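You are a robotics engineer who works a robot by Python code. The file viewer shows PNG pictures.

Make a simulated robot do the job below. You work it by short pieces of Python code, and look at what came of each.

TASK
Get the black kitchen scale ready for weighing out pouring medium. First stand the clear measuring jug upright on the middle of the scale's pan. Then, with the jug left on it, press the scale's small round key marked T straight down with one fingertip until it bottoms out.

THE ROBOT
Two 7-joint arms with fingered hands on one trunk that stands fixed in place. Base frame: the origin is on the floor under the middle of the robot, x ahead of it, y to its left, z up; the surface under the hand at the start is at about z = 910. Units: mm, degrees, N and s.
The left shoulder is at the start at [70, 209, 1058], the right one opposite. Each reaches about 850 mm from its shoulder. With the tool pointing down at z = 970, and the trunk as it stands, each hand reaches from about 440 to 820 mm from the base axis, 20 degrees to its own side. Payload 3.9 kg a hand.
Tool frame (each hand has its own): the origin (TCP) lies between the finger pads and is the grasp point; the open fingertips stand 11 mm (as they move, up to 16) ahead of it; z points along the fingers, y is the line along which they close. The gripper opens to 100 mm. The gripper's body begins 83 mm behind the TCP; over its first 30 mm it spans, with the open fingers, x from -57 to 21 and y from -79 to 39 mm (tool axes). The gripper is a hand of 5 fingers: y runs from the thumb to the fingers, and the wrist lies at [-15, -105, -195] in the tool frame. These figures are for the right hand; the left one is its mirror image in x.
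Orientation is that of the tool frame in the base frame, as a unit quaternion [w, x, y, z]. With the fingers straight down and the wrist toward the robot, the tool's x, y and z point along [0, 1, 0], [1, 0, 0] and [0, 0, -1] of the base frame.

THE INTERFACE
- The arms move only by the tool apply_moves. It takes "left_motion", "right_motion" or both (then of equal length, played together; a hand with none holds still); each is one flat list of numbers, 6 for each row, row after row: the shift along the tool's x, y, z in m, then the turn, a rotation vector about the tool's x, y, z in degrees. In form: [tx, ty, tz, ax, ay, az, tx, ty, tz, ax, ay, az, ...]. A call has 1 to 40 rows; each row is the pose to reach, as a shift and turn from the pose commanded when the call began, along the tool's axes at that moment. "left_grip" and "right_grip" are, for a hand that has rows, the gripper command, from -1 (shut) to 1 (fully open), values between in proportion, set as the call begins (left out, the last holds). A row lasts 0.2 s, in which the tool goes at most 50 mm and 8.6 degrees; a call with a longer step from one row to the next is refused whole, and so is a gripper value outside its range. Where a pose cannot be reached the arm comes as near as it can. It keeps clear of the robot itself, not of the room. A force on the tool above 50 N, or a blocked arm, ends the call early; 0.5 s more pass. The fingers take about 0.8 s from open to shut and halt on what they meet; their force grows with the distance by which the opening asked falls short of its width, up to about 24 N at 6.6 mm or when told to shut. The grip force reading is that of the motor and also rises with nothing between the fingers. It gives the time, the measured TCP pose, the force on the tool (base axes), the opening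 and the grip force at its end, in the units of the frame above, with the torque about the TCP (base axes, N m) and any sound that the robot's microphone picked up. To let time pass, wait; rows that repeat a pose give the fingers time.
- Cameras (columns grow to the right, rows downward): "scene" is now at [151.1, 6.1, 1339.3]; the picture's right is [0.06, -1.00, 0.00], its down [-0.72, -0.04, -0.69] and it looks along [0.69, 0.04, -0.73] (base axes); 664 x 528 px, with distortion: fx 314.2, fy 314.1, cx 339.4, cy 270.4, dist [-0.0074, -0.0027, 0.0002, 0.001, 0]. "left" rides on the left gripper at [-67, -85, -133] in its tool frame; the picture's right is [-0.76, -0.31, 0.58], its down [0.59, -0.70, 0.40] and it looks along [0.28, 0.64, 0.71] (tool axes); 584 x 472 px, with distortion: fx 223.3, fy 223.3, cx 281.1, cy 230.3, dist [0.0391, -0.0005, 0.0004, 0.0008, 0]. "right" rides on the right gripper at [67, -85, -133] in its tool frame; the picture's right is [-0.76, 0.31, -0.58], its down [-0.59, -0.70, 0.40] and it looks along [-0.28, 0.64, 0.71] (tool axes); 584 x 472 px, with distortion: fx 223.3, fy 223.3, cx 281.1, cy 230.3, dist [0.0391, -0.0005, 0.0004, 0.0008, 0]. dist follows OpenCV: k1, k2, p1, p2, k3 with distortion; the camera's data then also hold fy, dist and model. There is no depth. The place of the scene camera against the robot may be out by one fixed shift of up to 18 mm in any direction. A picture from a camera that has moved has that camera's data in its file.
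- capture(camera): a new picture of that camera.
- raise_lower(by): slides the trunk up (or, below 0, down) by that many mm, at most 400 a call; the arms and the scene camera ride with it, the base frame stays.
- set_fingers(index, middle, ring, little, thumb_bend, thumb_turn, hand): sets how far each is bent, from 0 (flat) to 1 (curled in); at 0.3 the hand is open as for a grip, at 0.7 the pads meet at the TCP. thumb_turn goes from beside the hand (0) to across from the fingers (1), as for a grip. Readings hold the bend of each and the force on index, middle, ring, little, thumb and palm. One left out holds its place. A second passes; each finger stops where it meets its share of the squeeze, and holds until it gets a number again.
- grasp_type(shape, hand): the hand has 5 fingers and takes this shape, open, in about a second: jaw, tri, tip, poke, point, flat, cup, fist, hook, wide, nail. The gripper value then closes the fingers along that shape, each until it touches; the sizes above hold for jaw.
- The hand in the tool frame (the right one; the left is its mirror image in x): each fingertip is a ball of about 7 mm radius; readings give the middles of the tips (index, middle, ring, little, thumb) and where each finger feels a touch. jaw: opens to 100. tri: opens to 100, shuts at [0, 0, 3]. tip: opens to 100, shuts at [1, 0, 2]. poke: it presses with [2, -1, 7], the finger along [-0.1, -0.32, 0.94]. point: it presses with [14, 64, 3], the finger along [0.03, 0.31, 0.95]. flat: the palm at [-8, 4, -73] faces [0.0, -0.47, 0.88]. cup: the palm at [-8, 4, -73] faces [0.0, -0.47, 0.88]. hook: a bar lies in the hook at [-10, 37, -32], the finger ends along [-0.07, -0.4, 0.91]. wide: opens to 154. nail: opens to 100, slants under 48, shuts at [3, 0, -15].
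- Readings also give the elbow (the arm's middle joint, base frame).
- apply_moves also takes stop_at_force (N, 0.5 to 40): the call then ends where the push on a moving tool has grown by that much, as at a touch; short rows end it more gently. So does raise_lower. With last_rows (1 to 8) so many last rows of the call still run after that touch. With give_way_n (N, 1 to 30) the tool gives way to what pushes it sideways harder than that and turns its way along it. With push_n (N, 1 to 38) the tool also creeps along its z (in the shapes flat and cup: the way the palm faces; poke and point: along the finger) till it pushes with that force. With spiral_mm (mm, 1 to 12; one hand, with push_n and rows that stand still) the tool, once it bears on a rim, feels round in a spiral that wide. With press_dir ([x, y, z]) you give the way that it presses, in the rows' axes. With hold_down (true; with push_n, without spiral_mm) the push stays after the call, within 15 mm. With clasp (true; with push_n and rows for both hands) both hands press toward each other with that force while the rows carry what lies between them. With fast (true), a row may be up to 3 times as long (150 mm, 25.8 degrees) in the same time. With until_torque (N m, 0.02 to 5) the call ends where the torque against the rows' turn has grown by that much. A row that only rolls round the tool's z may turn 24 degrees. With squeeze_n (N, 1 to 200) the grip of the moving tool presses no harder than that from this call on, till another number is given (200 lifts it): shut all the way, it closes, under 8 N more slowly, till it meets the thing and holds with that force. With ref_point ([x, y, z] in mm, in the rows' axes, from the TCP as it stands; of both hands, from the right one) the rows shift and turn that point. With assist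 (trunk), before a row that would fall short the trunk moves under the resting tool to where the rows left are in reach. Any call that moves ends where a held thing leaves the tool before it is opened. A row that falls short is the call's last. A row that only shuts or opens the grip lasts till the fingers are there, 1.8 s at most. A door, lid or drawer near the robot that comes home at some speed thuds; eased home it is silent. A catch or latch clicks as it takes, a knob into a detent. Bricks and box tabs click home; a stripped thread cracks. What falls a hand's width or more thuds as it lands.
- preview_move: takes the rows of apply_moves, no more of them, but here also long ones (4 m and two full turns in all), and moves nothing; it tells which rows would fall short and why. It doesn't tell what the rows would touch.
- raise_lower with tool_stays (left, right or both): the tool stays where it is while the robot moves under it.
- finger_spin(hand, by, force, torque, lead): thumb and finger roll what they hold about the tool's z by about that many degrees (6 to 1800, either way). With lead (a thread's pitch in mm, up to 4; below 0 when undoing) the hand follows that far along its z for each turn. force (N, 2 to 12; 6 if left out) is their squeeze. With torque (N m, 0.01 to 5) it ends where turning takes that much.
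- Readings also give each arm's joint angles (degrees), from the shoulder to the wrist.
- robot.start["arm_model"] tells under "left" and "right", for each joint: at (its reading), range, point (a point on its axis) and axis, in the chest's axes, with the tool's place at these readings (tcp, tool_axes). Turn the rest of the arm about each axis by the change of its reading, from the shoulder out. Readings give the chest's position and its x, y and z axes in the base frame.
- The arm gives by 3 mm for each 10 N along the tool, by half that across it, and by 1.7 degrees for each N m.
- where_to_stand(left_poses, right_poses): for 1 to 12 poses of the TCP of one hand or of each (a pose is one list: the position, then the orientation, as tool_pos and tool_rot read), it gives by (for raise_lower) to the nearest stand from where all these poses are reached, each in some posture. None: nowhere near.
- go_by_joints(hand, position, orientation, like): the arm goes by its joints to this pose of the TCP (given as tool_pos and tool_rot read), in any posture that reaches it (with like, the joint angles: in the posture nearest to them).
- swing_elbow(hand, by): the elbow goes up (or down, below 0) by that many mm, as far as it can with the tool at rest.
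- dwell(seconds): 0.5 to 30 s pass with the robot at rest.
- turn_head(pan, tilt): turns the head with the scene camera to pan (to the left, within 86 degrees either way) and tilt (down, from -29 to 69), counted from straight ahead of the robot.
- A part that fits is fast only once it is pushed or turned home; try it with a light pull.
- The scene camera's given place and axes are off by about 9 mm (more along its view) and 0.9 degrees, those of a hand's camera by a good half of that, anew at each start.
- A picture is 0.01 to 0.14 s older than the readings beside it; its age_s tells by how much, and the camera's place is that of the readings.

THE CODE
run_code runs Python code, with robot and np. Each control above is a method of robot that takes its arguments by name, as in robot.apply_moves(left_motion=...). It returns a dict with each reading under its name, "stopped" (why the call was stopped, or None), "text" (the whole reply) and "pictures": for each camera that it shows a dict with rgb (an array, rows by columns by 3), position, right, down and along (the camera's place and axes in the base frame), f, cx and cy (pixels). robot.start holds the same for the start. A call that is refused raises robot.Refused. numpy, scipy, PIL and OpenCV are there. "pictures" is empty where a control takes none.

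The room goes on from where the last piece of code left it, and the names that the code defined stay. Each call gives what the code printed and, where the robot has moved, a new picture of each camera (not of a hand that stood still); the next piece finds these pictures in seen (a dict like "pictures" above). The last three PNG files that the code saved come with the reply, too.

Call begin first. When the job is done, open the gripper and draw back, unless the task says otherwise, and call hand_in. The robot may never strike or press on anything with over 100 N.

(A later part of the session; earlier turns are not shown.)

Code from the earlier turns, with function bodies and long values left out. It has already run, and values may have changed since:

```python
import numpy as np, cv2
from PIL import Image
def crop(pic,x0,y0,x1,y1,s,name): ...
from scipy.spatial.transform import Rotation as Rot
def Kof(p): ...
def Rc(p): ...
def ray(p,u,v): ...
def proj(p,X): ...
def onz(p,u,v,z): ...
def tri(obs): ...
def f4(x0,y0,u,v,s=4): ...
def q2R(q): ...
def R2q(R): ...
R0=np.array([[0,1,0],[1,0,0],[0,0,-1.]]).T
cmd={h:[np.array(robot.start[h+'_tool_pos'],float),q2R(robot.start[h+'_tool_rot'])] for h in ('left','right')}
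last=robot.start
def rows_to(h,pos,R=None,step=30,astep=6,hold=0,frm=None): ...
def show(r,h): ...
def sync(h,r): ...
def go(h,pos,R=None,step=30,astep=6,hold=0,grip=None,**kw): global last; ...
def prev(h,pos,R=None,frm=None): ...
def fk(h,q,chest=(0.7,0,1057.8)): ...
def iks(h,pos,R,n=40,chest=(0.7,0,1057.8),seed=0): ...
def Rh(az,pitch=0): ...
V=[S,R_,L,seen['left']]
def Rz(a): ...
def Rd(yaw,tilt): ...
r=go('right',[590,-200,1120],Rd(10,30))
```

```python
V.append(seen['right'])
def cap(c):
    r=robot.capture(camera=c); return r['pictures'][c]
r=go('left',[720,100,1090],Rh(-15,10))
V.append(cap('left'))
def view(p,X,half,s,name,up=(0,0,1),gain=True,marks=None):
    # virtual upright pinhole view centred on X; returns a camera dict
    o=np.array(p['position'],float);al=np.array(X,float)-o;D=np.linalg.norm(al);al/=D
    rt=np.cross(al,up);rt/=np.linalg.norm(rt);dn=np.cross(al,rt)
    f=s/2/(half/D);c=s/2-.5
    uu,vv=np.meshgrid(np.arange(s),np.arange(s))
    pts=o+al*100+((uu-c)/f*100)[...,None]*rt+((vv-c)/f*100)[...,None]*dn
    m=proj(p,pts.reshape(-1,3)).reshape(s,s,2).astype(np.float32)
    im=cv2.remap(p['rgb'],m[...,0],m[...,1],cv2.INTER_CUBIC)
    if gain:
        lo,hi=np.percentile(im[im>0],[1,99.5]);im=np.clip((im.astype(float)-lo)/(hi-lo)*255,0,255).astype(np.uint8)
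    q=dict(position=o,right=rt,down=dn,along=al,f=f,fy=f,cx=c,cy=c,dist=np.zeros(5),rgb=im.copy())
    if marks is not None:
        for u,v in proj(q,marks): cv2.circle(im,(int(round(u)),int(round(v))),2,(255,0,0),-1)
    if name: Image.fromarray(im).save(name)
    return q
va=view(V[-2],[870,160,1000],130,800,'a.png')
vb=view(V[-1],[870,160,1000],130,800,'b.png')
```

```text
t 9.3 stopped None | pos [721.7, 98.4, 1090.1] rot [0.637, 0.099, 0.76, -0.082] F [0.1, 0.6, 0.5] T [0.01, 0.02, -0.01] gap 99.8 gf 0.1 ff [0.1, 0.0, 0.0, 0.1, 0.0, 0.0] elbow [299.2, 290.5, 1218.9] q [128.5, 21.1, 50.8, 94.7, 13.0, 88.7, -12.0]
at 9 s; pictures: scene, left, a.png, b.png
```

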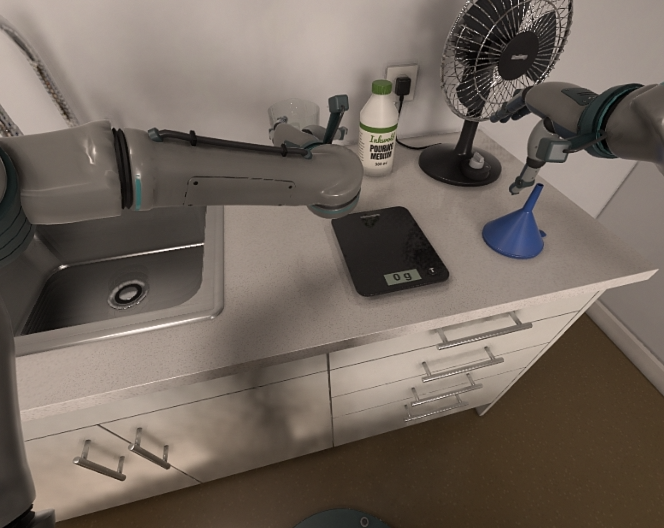

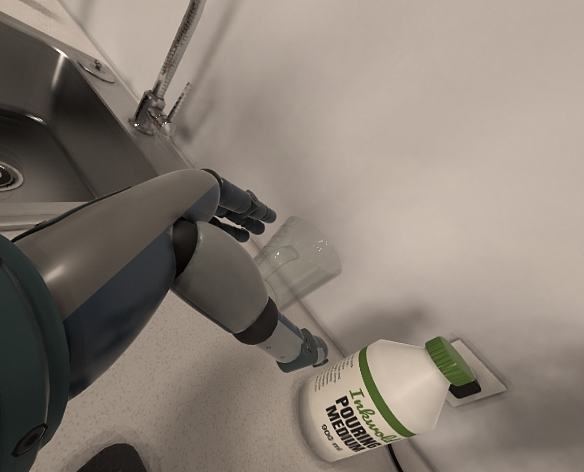

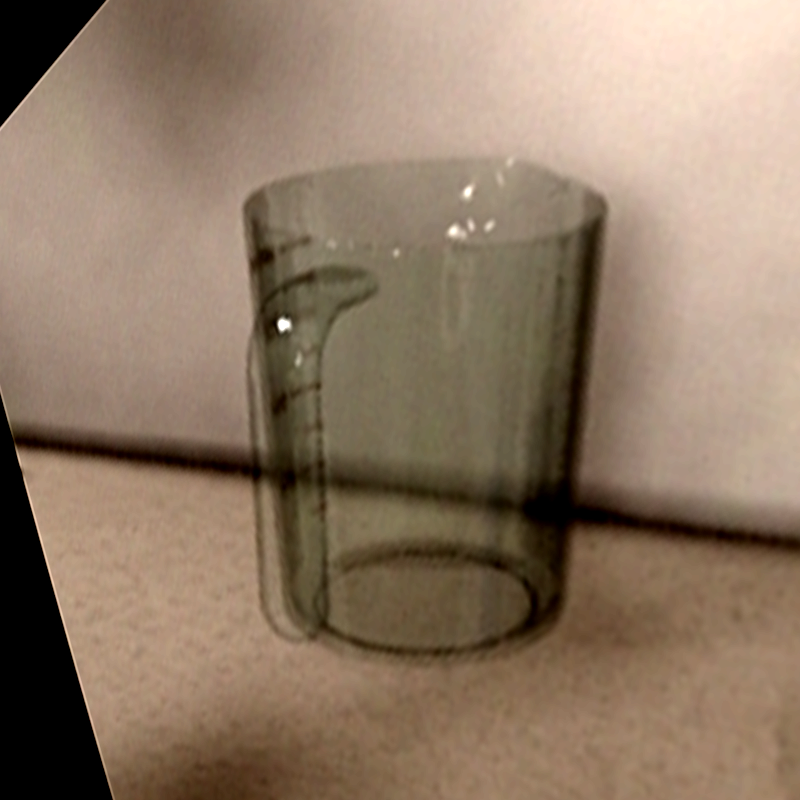

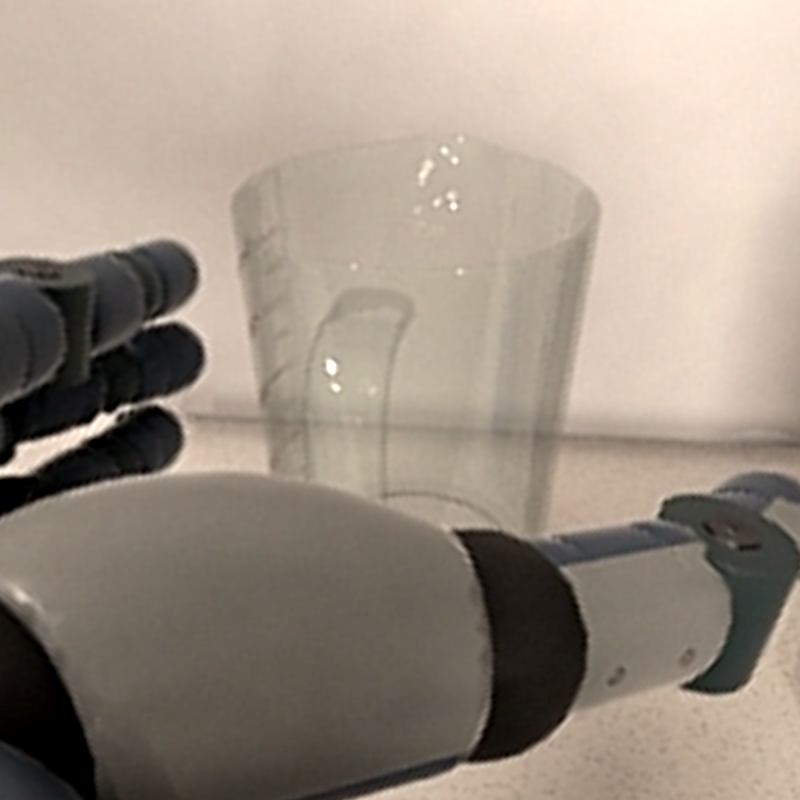

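```python
r=go('left',[690,290,1090],Rh(-45,10))
V.append(cap('left'))
vc=view(V[-1],[870,160,1000],130,800,'a.png')
vd=view(V[2],[870,160,1000],130,800,'b.png')
ve=view(V[4],[870,160,1000],130,800,'c.png')
```

```text
t 11.1 stopped None | pos [690.3, 288.7, 1091.9] rot [0.595, 0.293, 0.707, -0.246] F [0.5, 0.0, 0.2] T [0.0, 0.01, 0.0] gap 99.8 gf 0.1 ff [0.0, 0.0, 0.0, 0.0, 0.1, 0.1] elbow [162.4, 476.2, 1132.1] q [139.9, 69.9, 40.0, 103.5, 17.8, 21.0, -17.9]
at 11 s; pictures: scene, left, a.png, b.png, c.png
```

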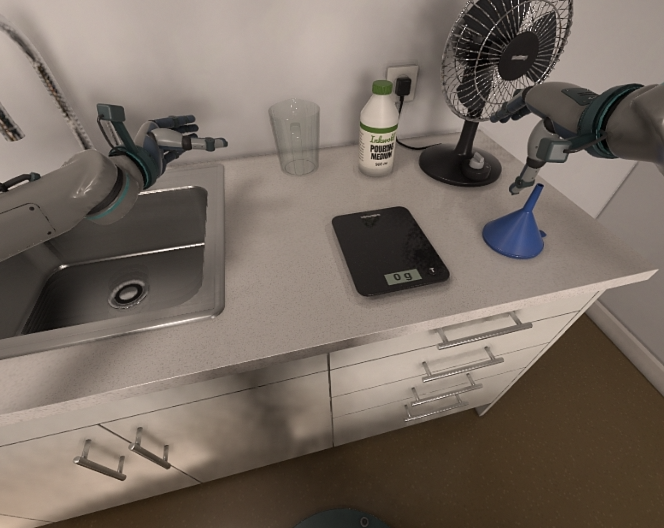

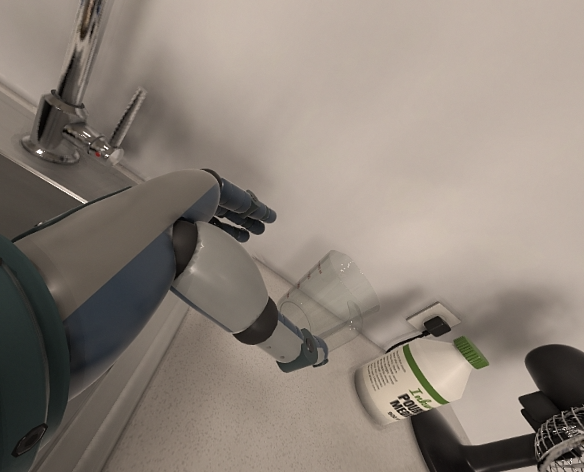

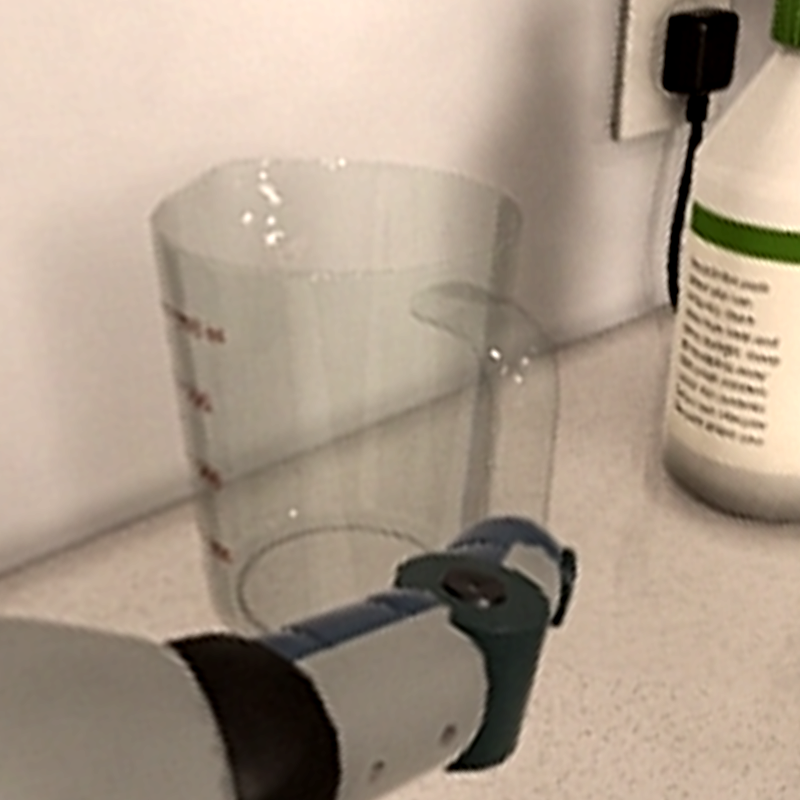

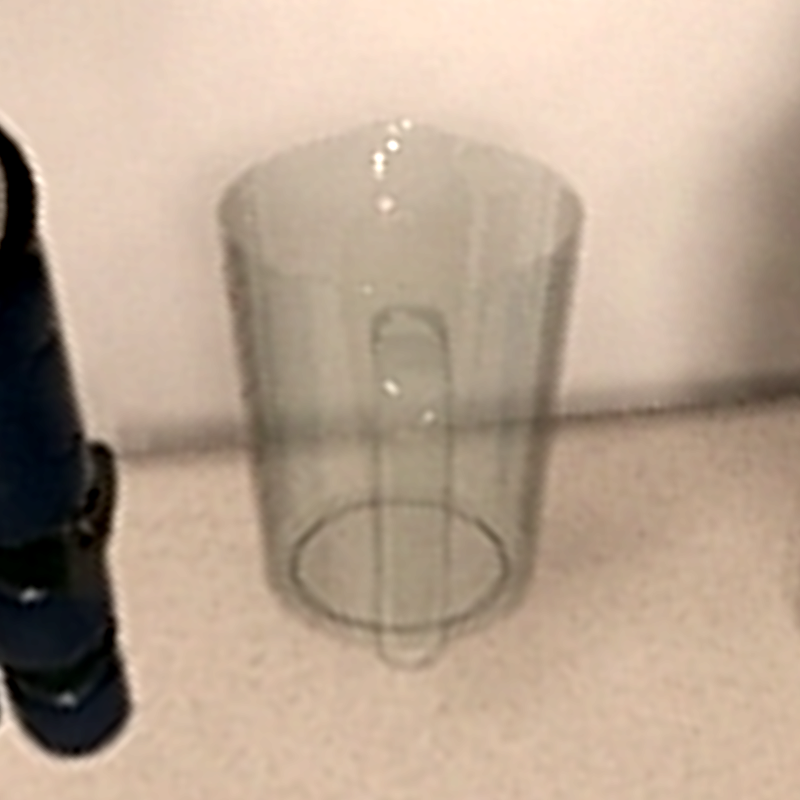

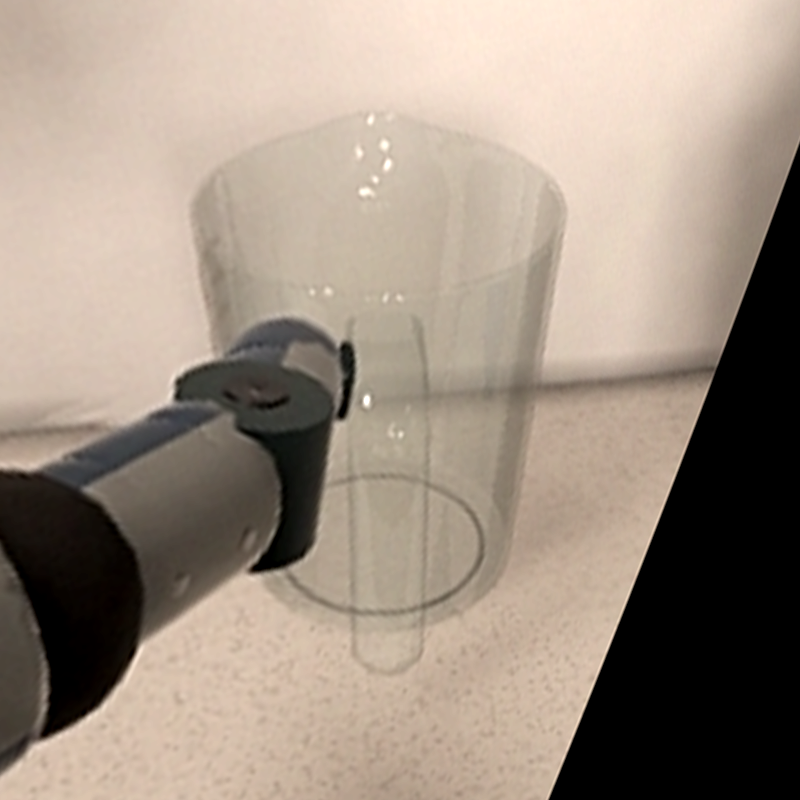

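```python
print('floor',tri([(va,427,603),(vd,400,565),(ve,382,543),(vc,340,585)]))
print('floor L',tri([(vd,400,565),(ve,382,543),(vc,340,585)]))
print('rim',tri([(va,426,205),(vb,416,205),(vc,338,218),(vd,401,212),(ve,378,212)]))
print('rim L',tri([(vb,416,205),(vc,338,218),(vd,401,212),(ve,378,212)]))
print('root',tri([(va,345,283),(vb,373,303),(vc,447,300),(vd,408,318),(ve,385,322)]))
print('root L',tri([(vb,373,303),(vc,447,300),(vd,408,318),(ve,385,322)]))
print('hbot',tri([(va,297,632),(vd,410,655),(ve,388,662)]))
# vertical handle: intersect horizontal bearings
def bearing(obs):
    A=np.zeros((2,2));b=np.zeros(2);rs=[]
    for p,u,v in obs:
        o,d=ray(p,u,v);d=d[:2]/np.linalg.norm(d[:2]);M=np.eye(2)-np.outer(d,d);A+=M;b+=M@o[:2];rs.append((M,o[:2]))
    X=np.linalg.solve(A,b);return X.round(1),[round(float(np.linalg.norm(M@(X-o))),1) for M,o in rs]
print('handle',bearing([(va,288,450),(vb,346,450),(vc,515,450),(vd,413,480),(ve,390,500)]))
print('handle L',bearing([(vb,346,450),(vc,515,450),(vd,413,480),(ve,390,500)]))
for v,w,X in [(va,362,[885,160,1070]),(vb,370,[885,160,1070]),(vc,370,[885,160,1070]),(ve,376,[885,160,1070]),(ve,76,[795,148,1010]),(vb,78,[795,148,1010]),(vc,74,[795,148,1010]),(va,72,[795,148,1010]),(va,280,[885,160,920])]:
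    print(w/v['f']*np.linalg.norm(X-v['position']), v['position'])
```

```text
floor (array([899.6, 168.6, 910.8]), [1.5, 4.7, 2.3, 1.8])
floor L (array([904.3, 168.1, 906.7]), [3.5, 3.4, 1.1])
rim (array([ 896.7,  167.3, 1055.5]), [3.1, 2.3, 1.9, 4.3, 3.5])
rim L (array([ 900.6,  167.2, 1053.1]), [1.8, 0.4, 3.5, 4.0])
root (array([ 841.6,  157.6, 1046.3]), [1.5, 1.3, 1.6, 4.1, 3.0])
root L (array([ 843.6,  157.4, 1045.4]), [1.1, 1.4, 3.6, 3.4])
hbot (array([807. , 151.7, 945.3]), [1.0, 3.8, 3.5])
handle (array([807.5, 151.8]), [2.2, 1.2, 1.4, 4.4, 2.5])
handle L (array([810.3, 151.5]), [0.3, 0.2, 3.7, 3.2])
116.01193591176948 [ 439.5 -158.9 1192.9]
114.65426196307452 [ 586.2   47.3 1178.7]
116.36254375853362 [ 545.2  313.6 1179.5]
115.24369579219784 [ 541.7  116.3 1238.6]
20.735315070971133 [ 541.7  116.3 1238.6]
20.542088079106325 [ 586.2   47.3 1178.7]
20.617891773669868 [ 545.2  313.6 1179.5]
20.711815806128183 [ 439.5 -158.9 1192.9]
97.81775241774015 [ 439.5 -158.9 1192.9]
at 11 s; pictures: none, as the robot has not moved
```

```python
def top(p,x0,x1,y0,y1,z,s=3,gam=0.6):
    xs=np.arange(x1,x0,-1/s);ys=np.arange(y1,y0,-1/s)
    Y,X=np.meshgrid(ys,xs);pts=np.stack([X,Y,np.full_like(X,z)],-1)
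    m=proj(p,pts.reshape(-1,3)).reshape(*X.shape,2).astype(np.float32)
    im=cv2.remap(p['rgb'],m[...,0],m[...,1],cv2.INTER_CUBIC)
    return (255*(im/255.)**gam).astype(np.uint8)
for n,p in zip('abc',[V[1],V[2],V[0]]):
    Image.fromarray(top(p,450,750,-190,110,932)).save(n+'.png')
```

```text
at 11 s; pictures: a.png, b.png, c.png
```

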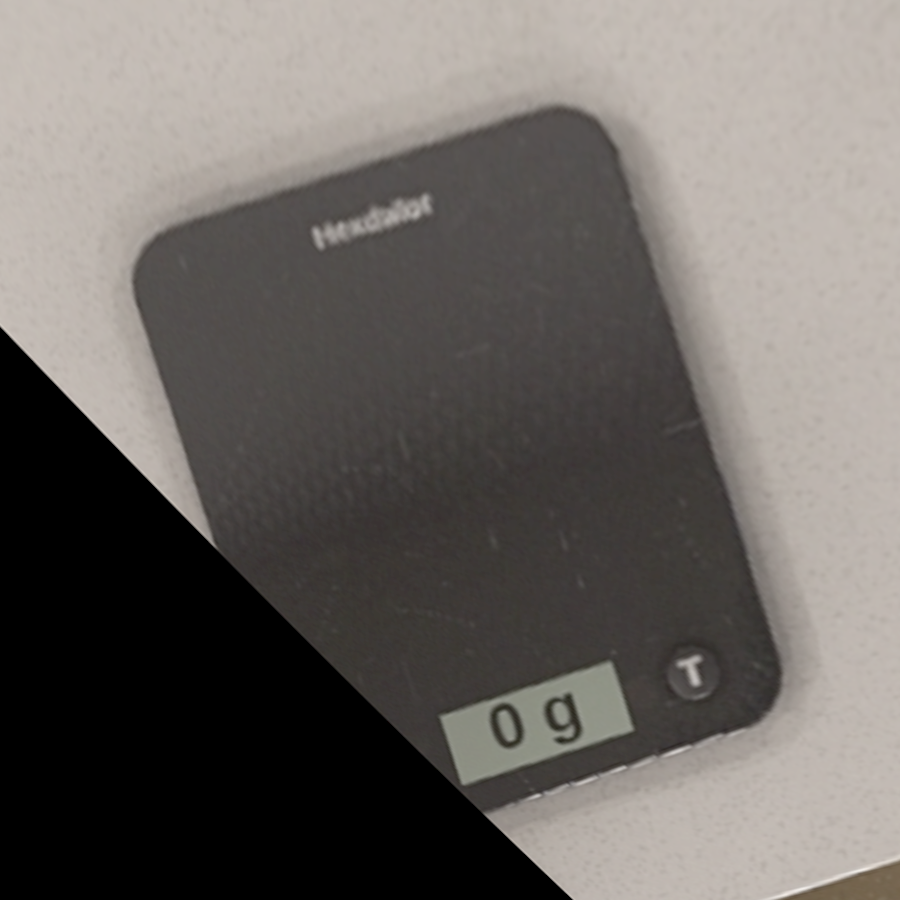

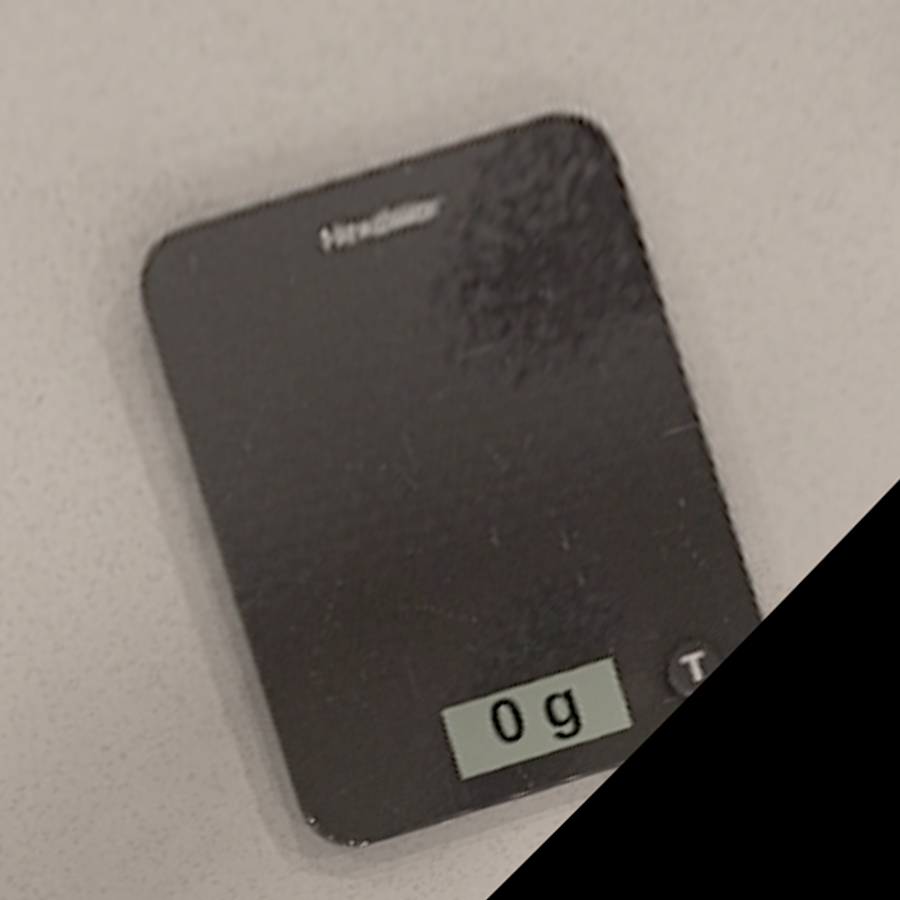

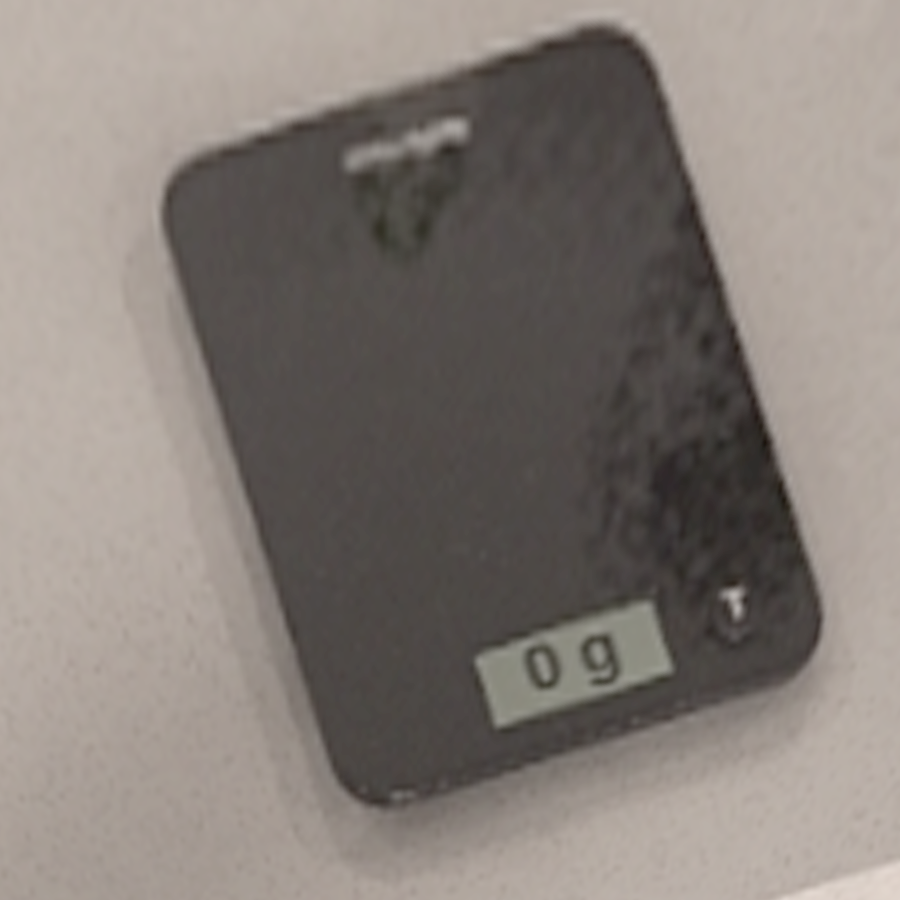

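```python
Rg=Rh(9.5,8);H=np.array([808.5,152,1010.]);dirh=np.array([np.cos(np.radians(9.5)),np.sin(np.radians(9.5)),0])
prev('left',H-dirh*80+[0,0,40],Rg)
r=go('left',H-dirh*90+[0,0,50],Rg,grip=0.4)
r=go('left',H-dirh*55,Rg,step=20)
print(r['left_fingertips'])
V.append(cap('left'))
hb=np.array([[808.5,152,z] for z in range(945,1035,10)])
vf=view(V[-1],[820,155,1000],90,800,'a.png',marks=hb)
```

```text
every row is in reach
left fingertips at the last pose, as now bent (base frame): [[722.0, 192.0, 1057.0], [724.0, 194.0, 1039.0], [717.0, 194.0, 1023.0], [695.0, 187.0, 1011.0], [743.0, 81.0, 1050.0]]
t 13.5 stopped None | pos [721.3, 137.7, 1059.6] rot [0.654, -0.064, 0.752, 0.054] F [-0.6, 0.8, -0.1] T [-0.03, 0.0, 0.0] gap 69.3 gf 0.0 ff [0.0, 0.1, 0.1, 0.0, 0.0, 0.1] elbow [324.6, 226.1, 1191.9] q [122.2, 7.5, 47.2, 79.2, 13.7, 113.8, -17.1]
t 14.7 stopped None | pos [755.1, 143.0, 1011.9] rot [0.654, -0.064, 0.751, 0.054] F [0.3, 0.0, -0.5] T [0.01, 0.02, 0.03] gap 69.3 gf 0.1 ff [0.1, 0.0, 0.0, 0.0, 0.0, 0.0] elbow [344.3, 214.7, 1148.5] q [112.6, 5.0, 46.4, 68.6, 12.0, 108.1, -13.8]
[[-6.5, 41.8, 4.3], [11.2, 42.1, 4.5], [27.3, 42.9, 1.4], [42.8, 42.8, -14.3], [-0.4, -43.4, 3.0]]
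at 15 s; pictures: scene, left, a.png
```

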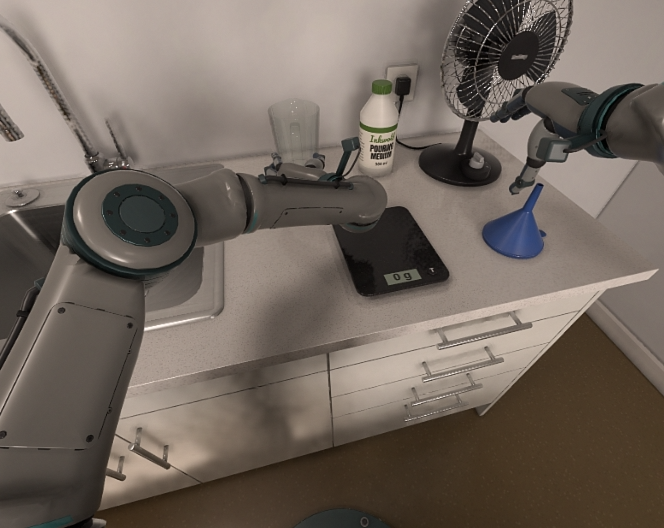

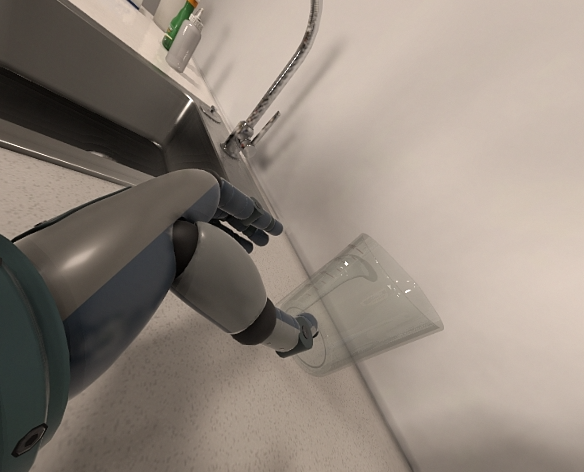

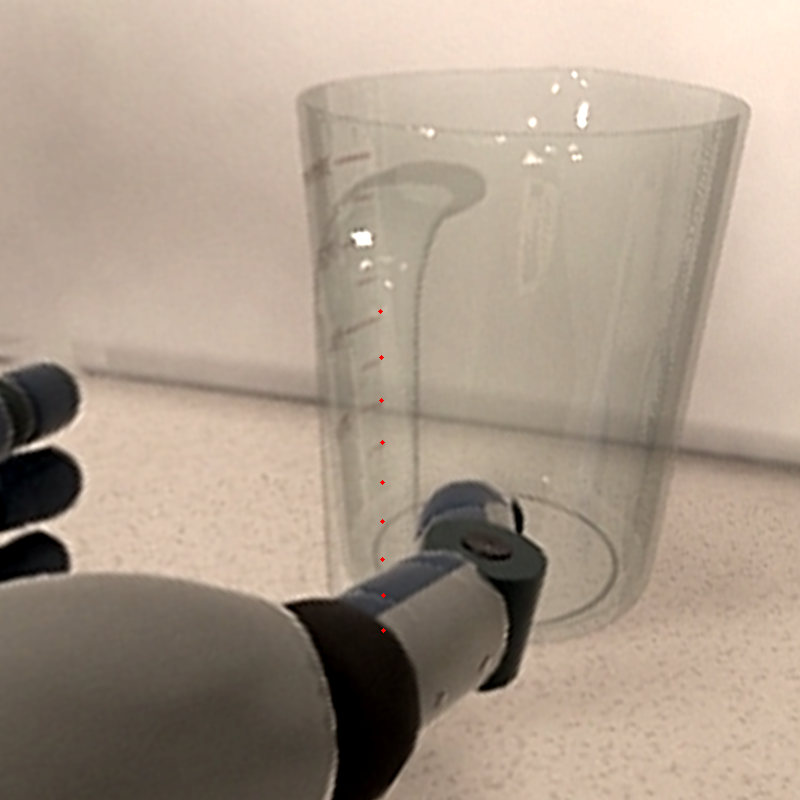

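```python
def tips(r,h): return np.array(r[h+'_tool_pos'])+np.array(r[h+'_fingertips'])@q2R(r[h+'_tool_rot']).T
tl=tips(last,'left');print(tl)
_=view(V[-1],tl.mean(0),70,800,'a.png',marks=tl,gain=False)
print(bearing([(vb,346,450),(vc,515,450),(vd,413,480),(ve,390,500),(vf,369,400)]))
print(bearing([(vc,515,450),(vf,369,400)]))
```

```text
[[ 753.19940164  185.08861363 1017.63727538]
 [ 750.95023565  184.96555352 1000.07748869]
 [ 745.61112354  184.83171982  984.55537638]
 [ 728.19782253  181.74646596  971.36416125]
 [ 765.33061711  100.71471681 1011.99642916]]
(array([807.8, 151.9]), [1.1, 1.2, 4.4, 2.5, 2.3])
(array([806.8, 153.9]), [0.0, 0.0])
at 15 s; pictures: a.png
```

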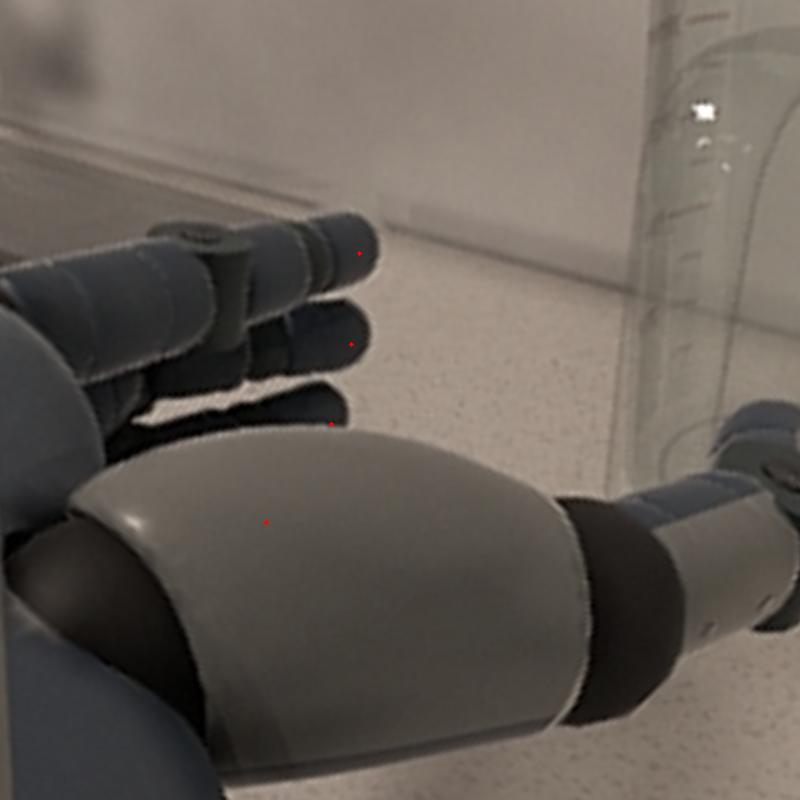

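```python
r=go('left',H+dirh*6,Rg,step=10,stop_at_force=3,grip=0.2)
V.append(cap('left'));V.append(cap('right'))
vg=view(V[-2],[820,155,1000],90,800,'a.png',marks=np.r_[hb,tips(r,'left')])
vh=view(V[-1],[820,155,1000],130,800,'b.png',marks=np.r_[hb,tips(r,'left')])
```

```text
t 17.6 stopped None | pos [815.7, 153.0, 1010.1] rot [0.654, -0.064, 0.752, 0.054] F [-1.2, 0.1, -0.4] T [0.02, 0.01, -0.01] gap 58.8 gf 0.1 ff [0.1, 0.1, 0.1, 0.0, 0.0, 0.1] elbow [354.5, 179.4, 1098.7] q [101.9, -1.2, 49.8, 42.8, 14.2, 94.9, -17.9]
at 18 s; pictures: scene, left, a.png, b.png
```

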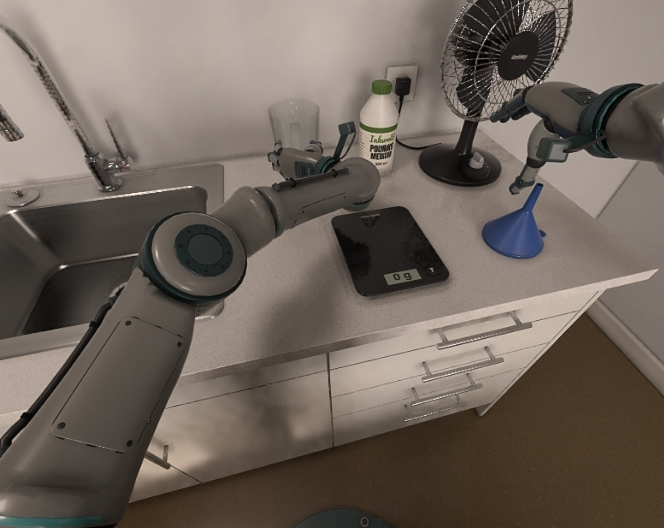

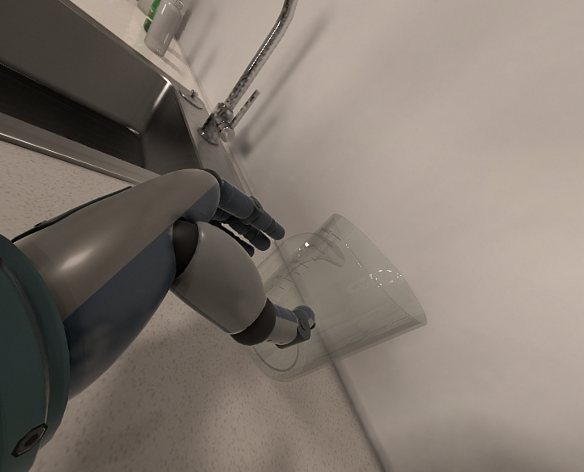

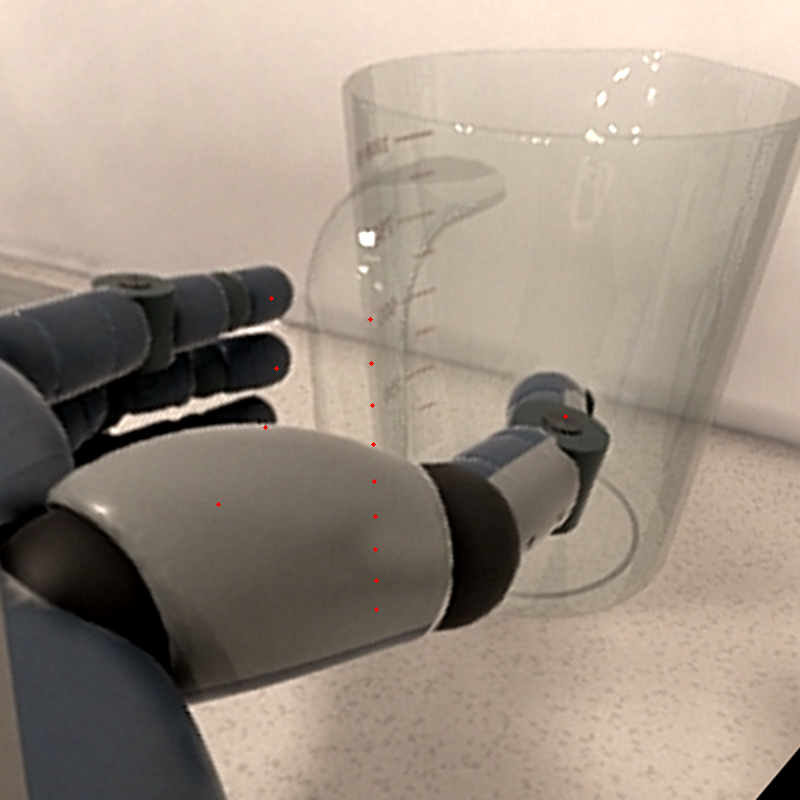

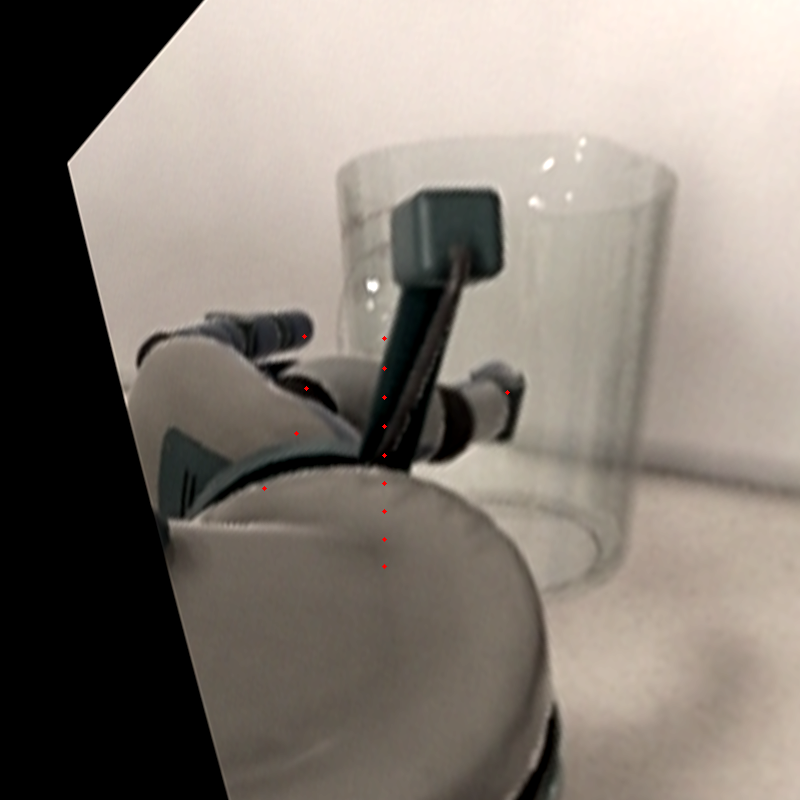

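```python
Z=[0.]*6
def grip(h,g,n=2,**kw):
    global last
    r=robot.apply_moves(**{h+'_motion':Z*n,h+'_grip':g},**kw);last=r;show(r,h);print(r[h+'_fingertips']);return r
r=grip('left',-0.3)
r=grip('left',-1,squeeze_n=4)
r=grip('left',-1,n=3,squeeze_n=200)
print(r['text'])
V.append(cap('left'))
vi=view(V[-1],[840,155,1000],110,800,'a.png',marks=np.r_[hb,tips(r,'left')])
```

```text
t 18.8 stopped None | pos [815.6, 152.7, 1010.1] rot [0.654, -0.063, 0.752, 0.054] F [0.4, -0.1, 1.1] T [0.0, 0.01, 0.04] gap 34.8 gf 0.1 ff [0.0, 0.0, 0.0, 0.0, 0.0, 0.1] elbow [354.5, 179.4, 1098.7] q [101.9, -1.2, 49.8, 42.8, 14.2, 94.9, -17.9]
[[-5.3, 23.0, 4.0], [12.0, 24.2, 3.4], [27.1, 24.2, 1.4], [42.6, 27.2, -11.9], [-0.4, -24.1, 2.5]]
t 20.5 stopped None | pos [815.6, 152.8, 1010.1] rot [0.654, -0.063, 0.752, 0.054] F [-0.3, -0.5, 0.0] T [-0.01, 0.01, 0.01] gap 10.3 gf 0.0 ff [0.1, 0.4, 0.1, 0.2, 0.7, 0.0] elbow [354.5, 179.4, 1098.7] q [101.9, -1.2, 49.8, 42.8, 14.2, 94.9, -17.9]
[[-5.9, 9.5, 2.9], [11.0, 6.1, 3.6], [27.7, 11.2, 0.2], [43.3, 6.4, -11.5], [-0.4, -17.4, 3.4]]
t 21.6 stopped None | pos [815.6, 153.3, 1009.7] rot [0.653, -0.064, 0.752, 0.055] F [1.4, 0.0, 0.5] T [0.04, 0.06, -0.07] gap 6.0 gf 24.2 ff [16.6, 4.4, 1.2, 3.9, 23.0, 0.1] elbow [354.5, 179.4, 1098.7] q [101.9, -1.3, 49.7, 42.8, 14.3, 95.0, -18.1]
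[[-5.1, 7.1, 2.5], [9.6, 2.2, 2.3], [26.6, 6.6, -1.2], [42.2, 4.4, -12.4], [-1.4, -9.5, -0.5]]
time_s: 21.6
left_tool_pos: [815.6, 153.3, 1009.7]
left_tool_rot: [0.653, -0.064, 0.752, 0.055]
left_ft_force: [1.4, 0.0, 0.5]
left_mean force: [-0.18, 0.16, -0.2]
left_wrist_torque: [0.04, 0.06, -0.07]
left_finger_gap: 6.0
left_gripper_force: 24.2
left_shape: jaw
left_bend: [0.7, 0.72, 0.7, 0.72, 0.66, 1.0]
left_finger forces: [16.6, 4.4, 1.2, 3.9, 23.0, 0.1]
left_fingertips: [[-5.1, 7.1, 2.5], [9.6, 2.2, 2.3], [26.6, 6.6, -1.2], [42.2, 4.4, -12.4], [-1.4, -9.5, -0.5]]
left_touch: [[-5.8, 7.4, -14.6], [10.6, 5.2, -9.2], [27.2, 3.6, -6.2], [42.7, 1.5, -10.5], [-1.0, -14.4, -16.8]]
left_joint angles: [101.9, -1.3, 49.7, 42.8, 14.3, 95.0, -18.1]
left_elbow: [354.5, 179.4, 1098.7]
right_tool_pos: [590.8, -200.0, 1120.4]
right_tool_rot: [0.166, 0.621, 0.74, 0.197]
right_ft_force: [0.2, 0.9, -0.4]
right_mean force: [0.09, 0.09, -0.03]
right_wrist_torque: [0.05, -0.04, 0.0]
right_finger_gap: 100.0
right_gripper_force: 0.0
right_shape: jaw
right_bend: [0.3, 0.3, 0.3, 0.3, 0.3, 0.98]
right_finger forces: [0.0, 0.0, 0.0, 0.1, 0.1, 0.1]
right_fingertips: [[6.2, 56.1, 0.8], [-10.6, 57.3, 4.3], [-27.3, 57.1, -0.7], [-43.6, 53.2, -21.5], [-0.2, -58.0, 2.8]]
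right_joint angles: [155.6, 64.1, 47.3, 116.3, 59.7, 51.5, -141.6]
right_elbow: [147.8, -457.5, 1181.7]
left joints allow a turn about the tool's z of: [210.0, -210.0]
trunk travel left (down, up): [-700.0, 140.0]
chest position: [0.1, 0.7, 1058.8]
chest axes: [[1.0, 0.0001, -0.0001], [-0.0001, 1.0, -0.0002], [0.0001, 0.0002, 1.0]]
head pan, tilt: [3.5, 46.5]
at 22 s; pictures: scene, left, a.png
```

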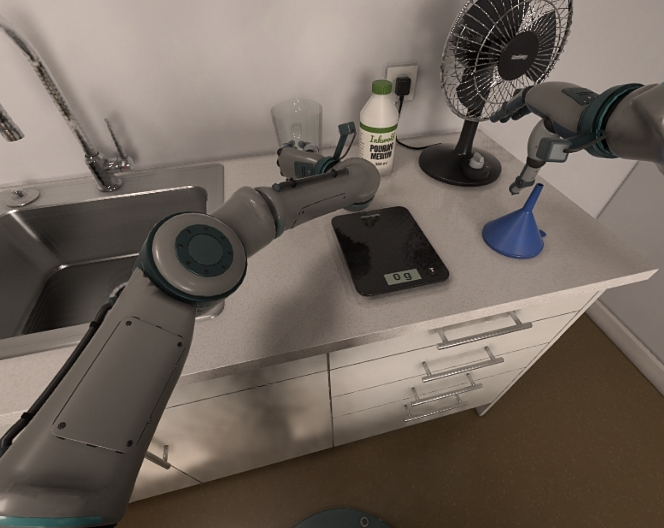

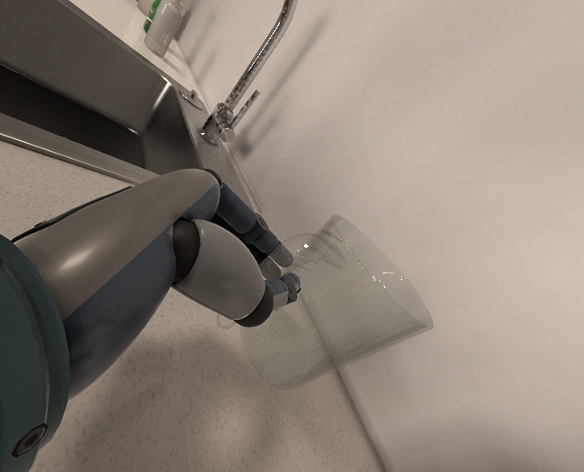

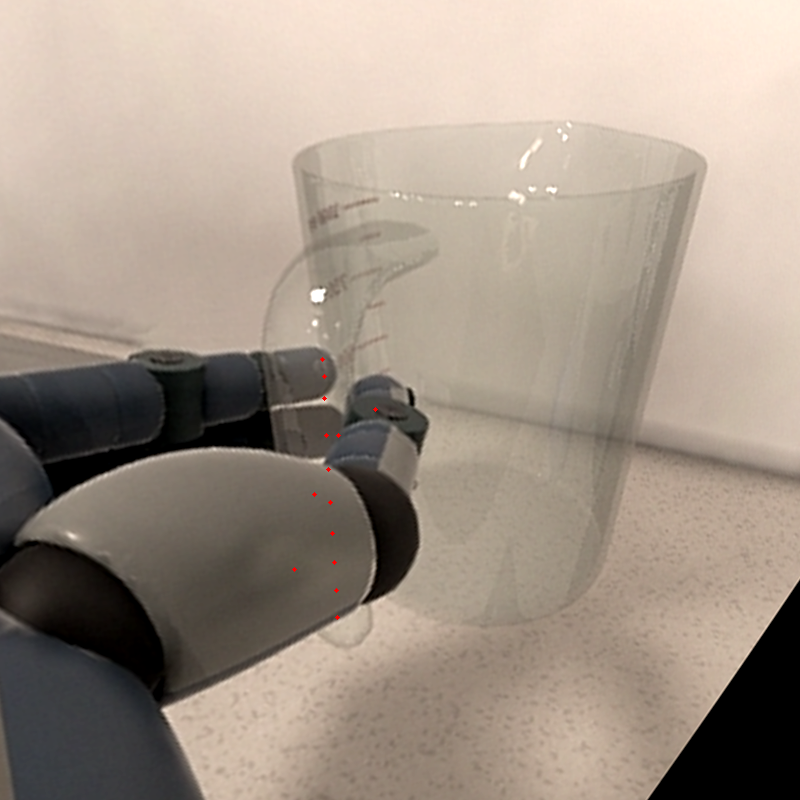

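```python
p=cmd['left'][0]
r=go('left',p+[-5,0,30],Rg,step=6,hold=3)
print(r['left_mean force'],r['left_fingertips'],r['left_touch'])
V.append(cap('left'));V.append(cap('right'));V.append(cap('scene'))
vj=view(V[-3],[860,155,1025],120,800,'a.png')
vk=view(V[-2],[870,160,1025],130,800,'b.png')
vl=view(V[-1],[870,160,1025],130,800,'c.png')
```

```text
t 23.7 stopped None | pos [810.6, 153.1, 1040.1] rot [0.654, -0.064, 0.752, 0.055] F [-0.5, 0.2, -0.9] T [0.04, 0.12, 0.04] gap 7.4 gf 23.9 ff [15.7, 4.4, 2.2, 4.3, 21.4, 0.1] elbow [350.9, 188.6, 1120.2] q [106.4, 0.5, 49.9, 47.2, 15.1, 96.7, -19.7]
[-0.08, -0.28, -1.64] [[-5.1, 7.1, 2.5], [9.6, 2.2, 2.3], [28.2, 7.4, 0.4], [41.6, 7.0, -12.4], [-1.5, -6.4, -1.2]] [[-5.5, 8.3, -15.1], [10.1, 4.9, -9.2], [27.9, 4.2, -5.4], [42.2, 3.7, -9.8], [-0.3, -13.2, -18.5]]
at 24 s; pictures: scene, left, a.png, b.png, c.png
```

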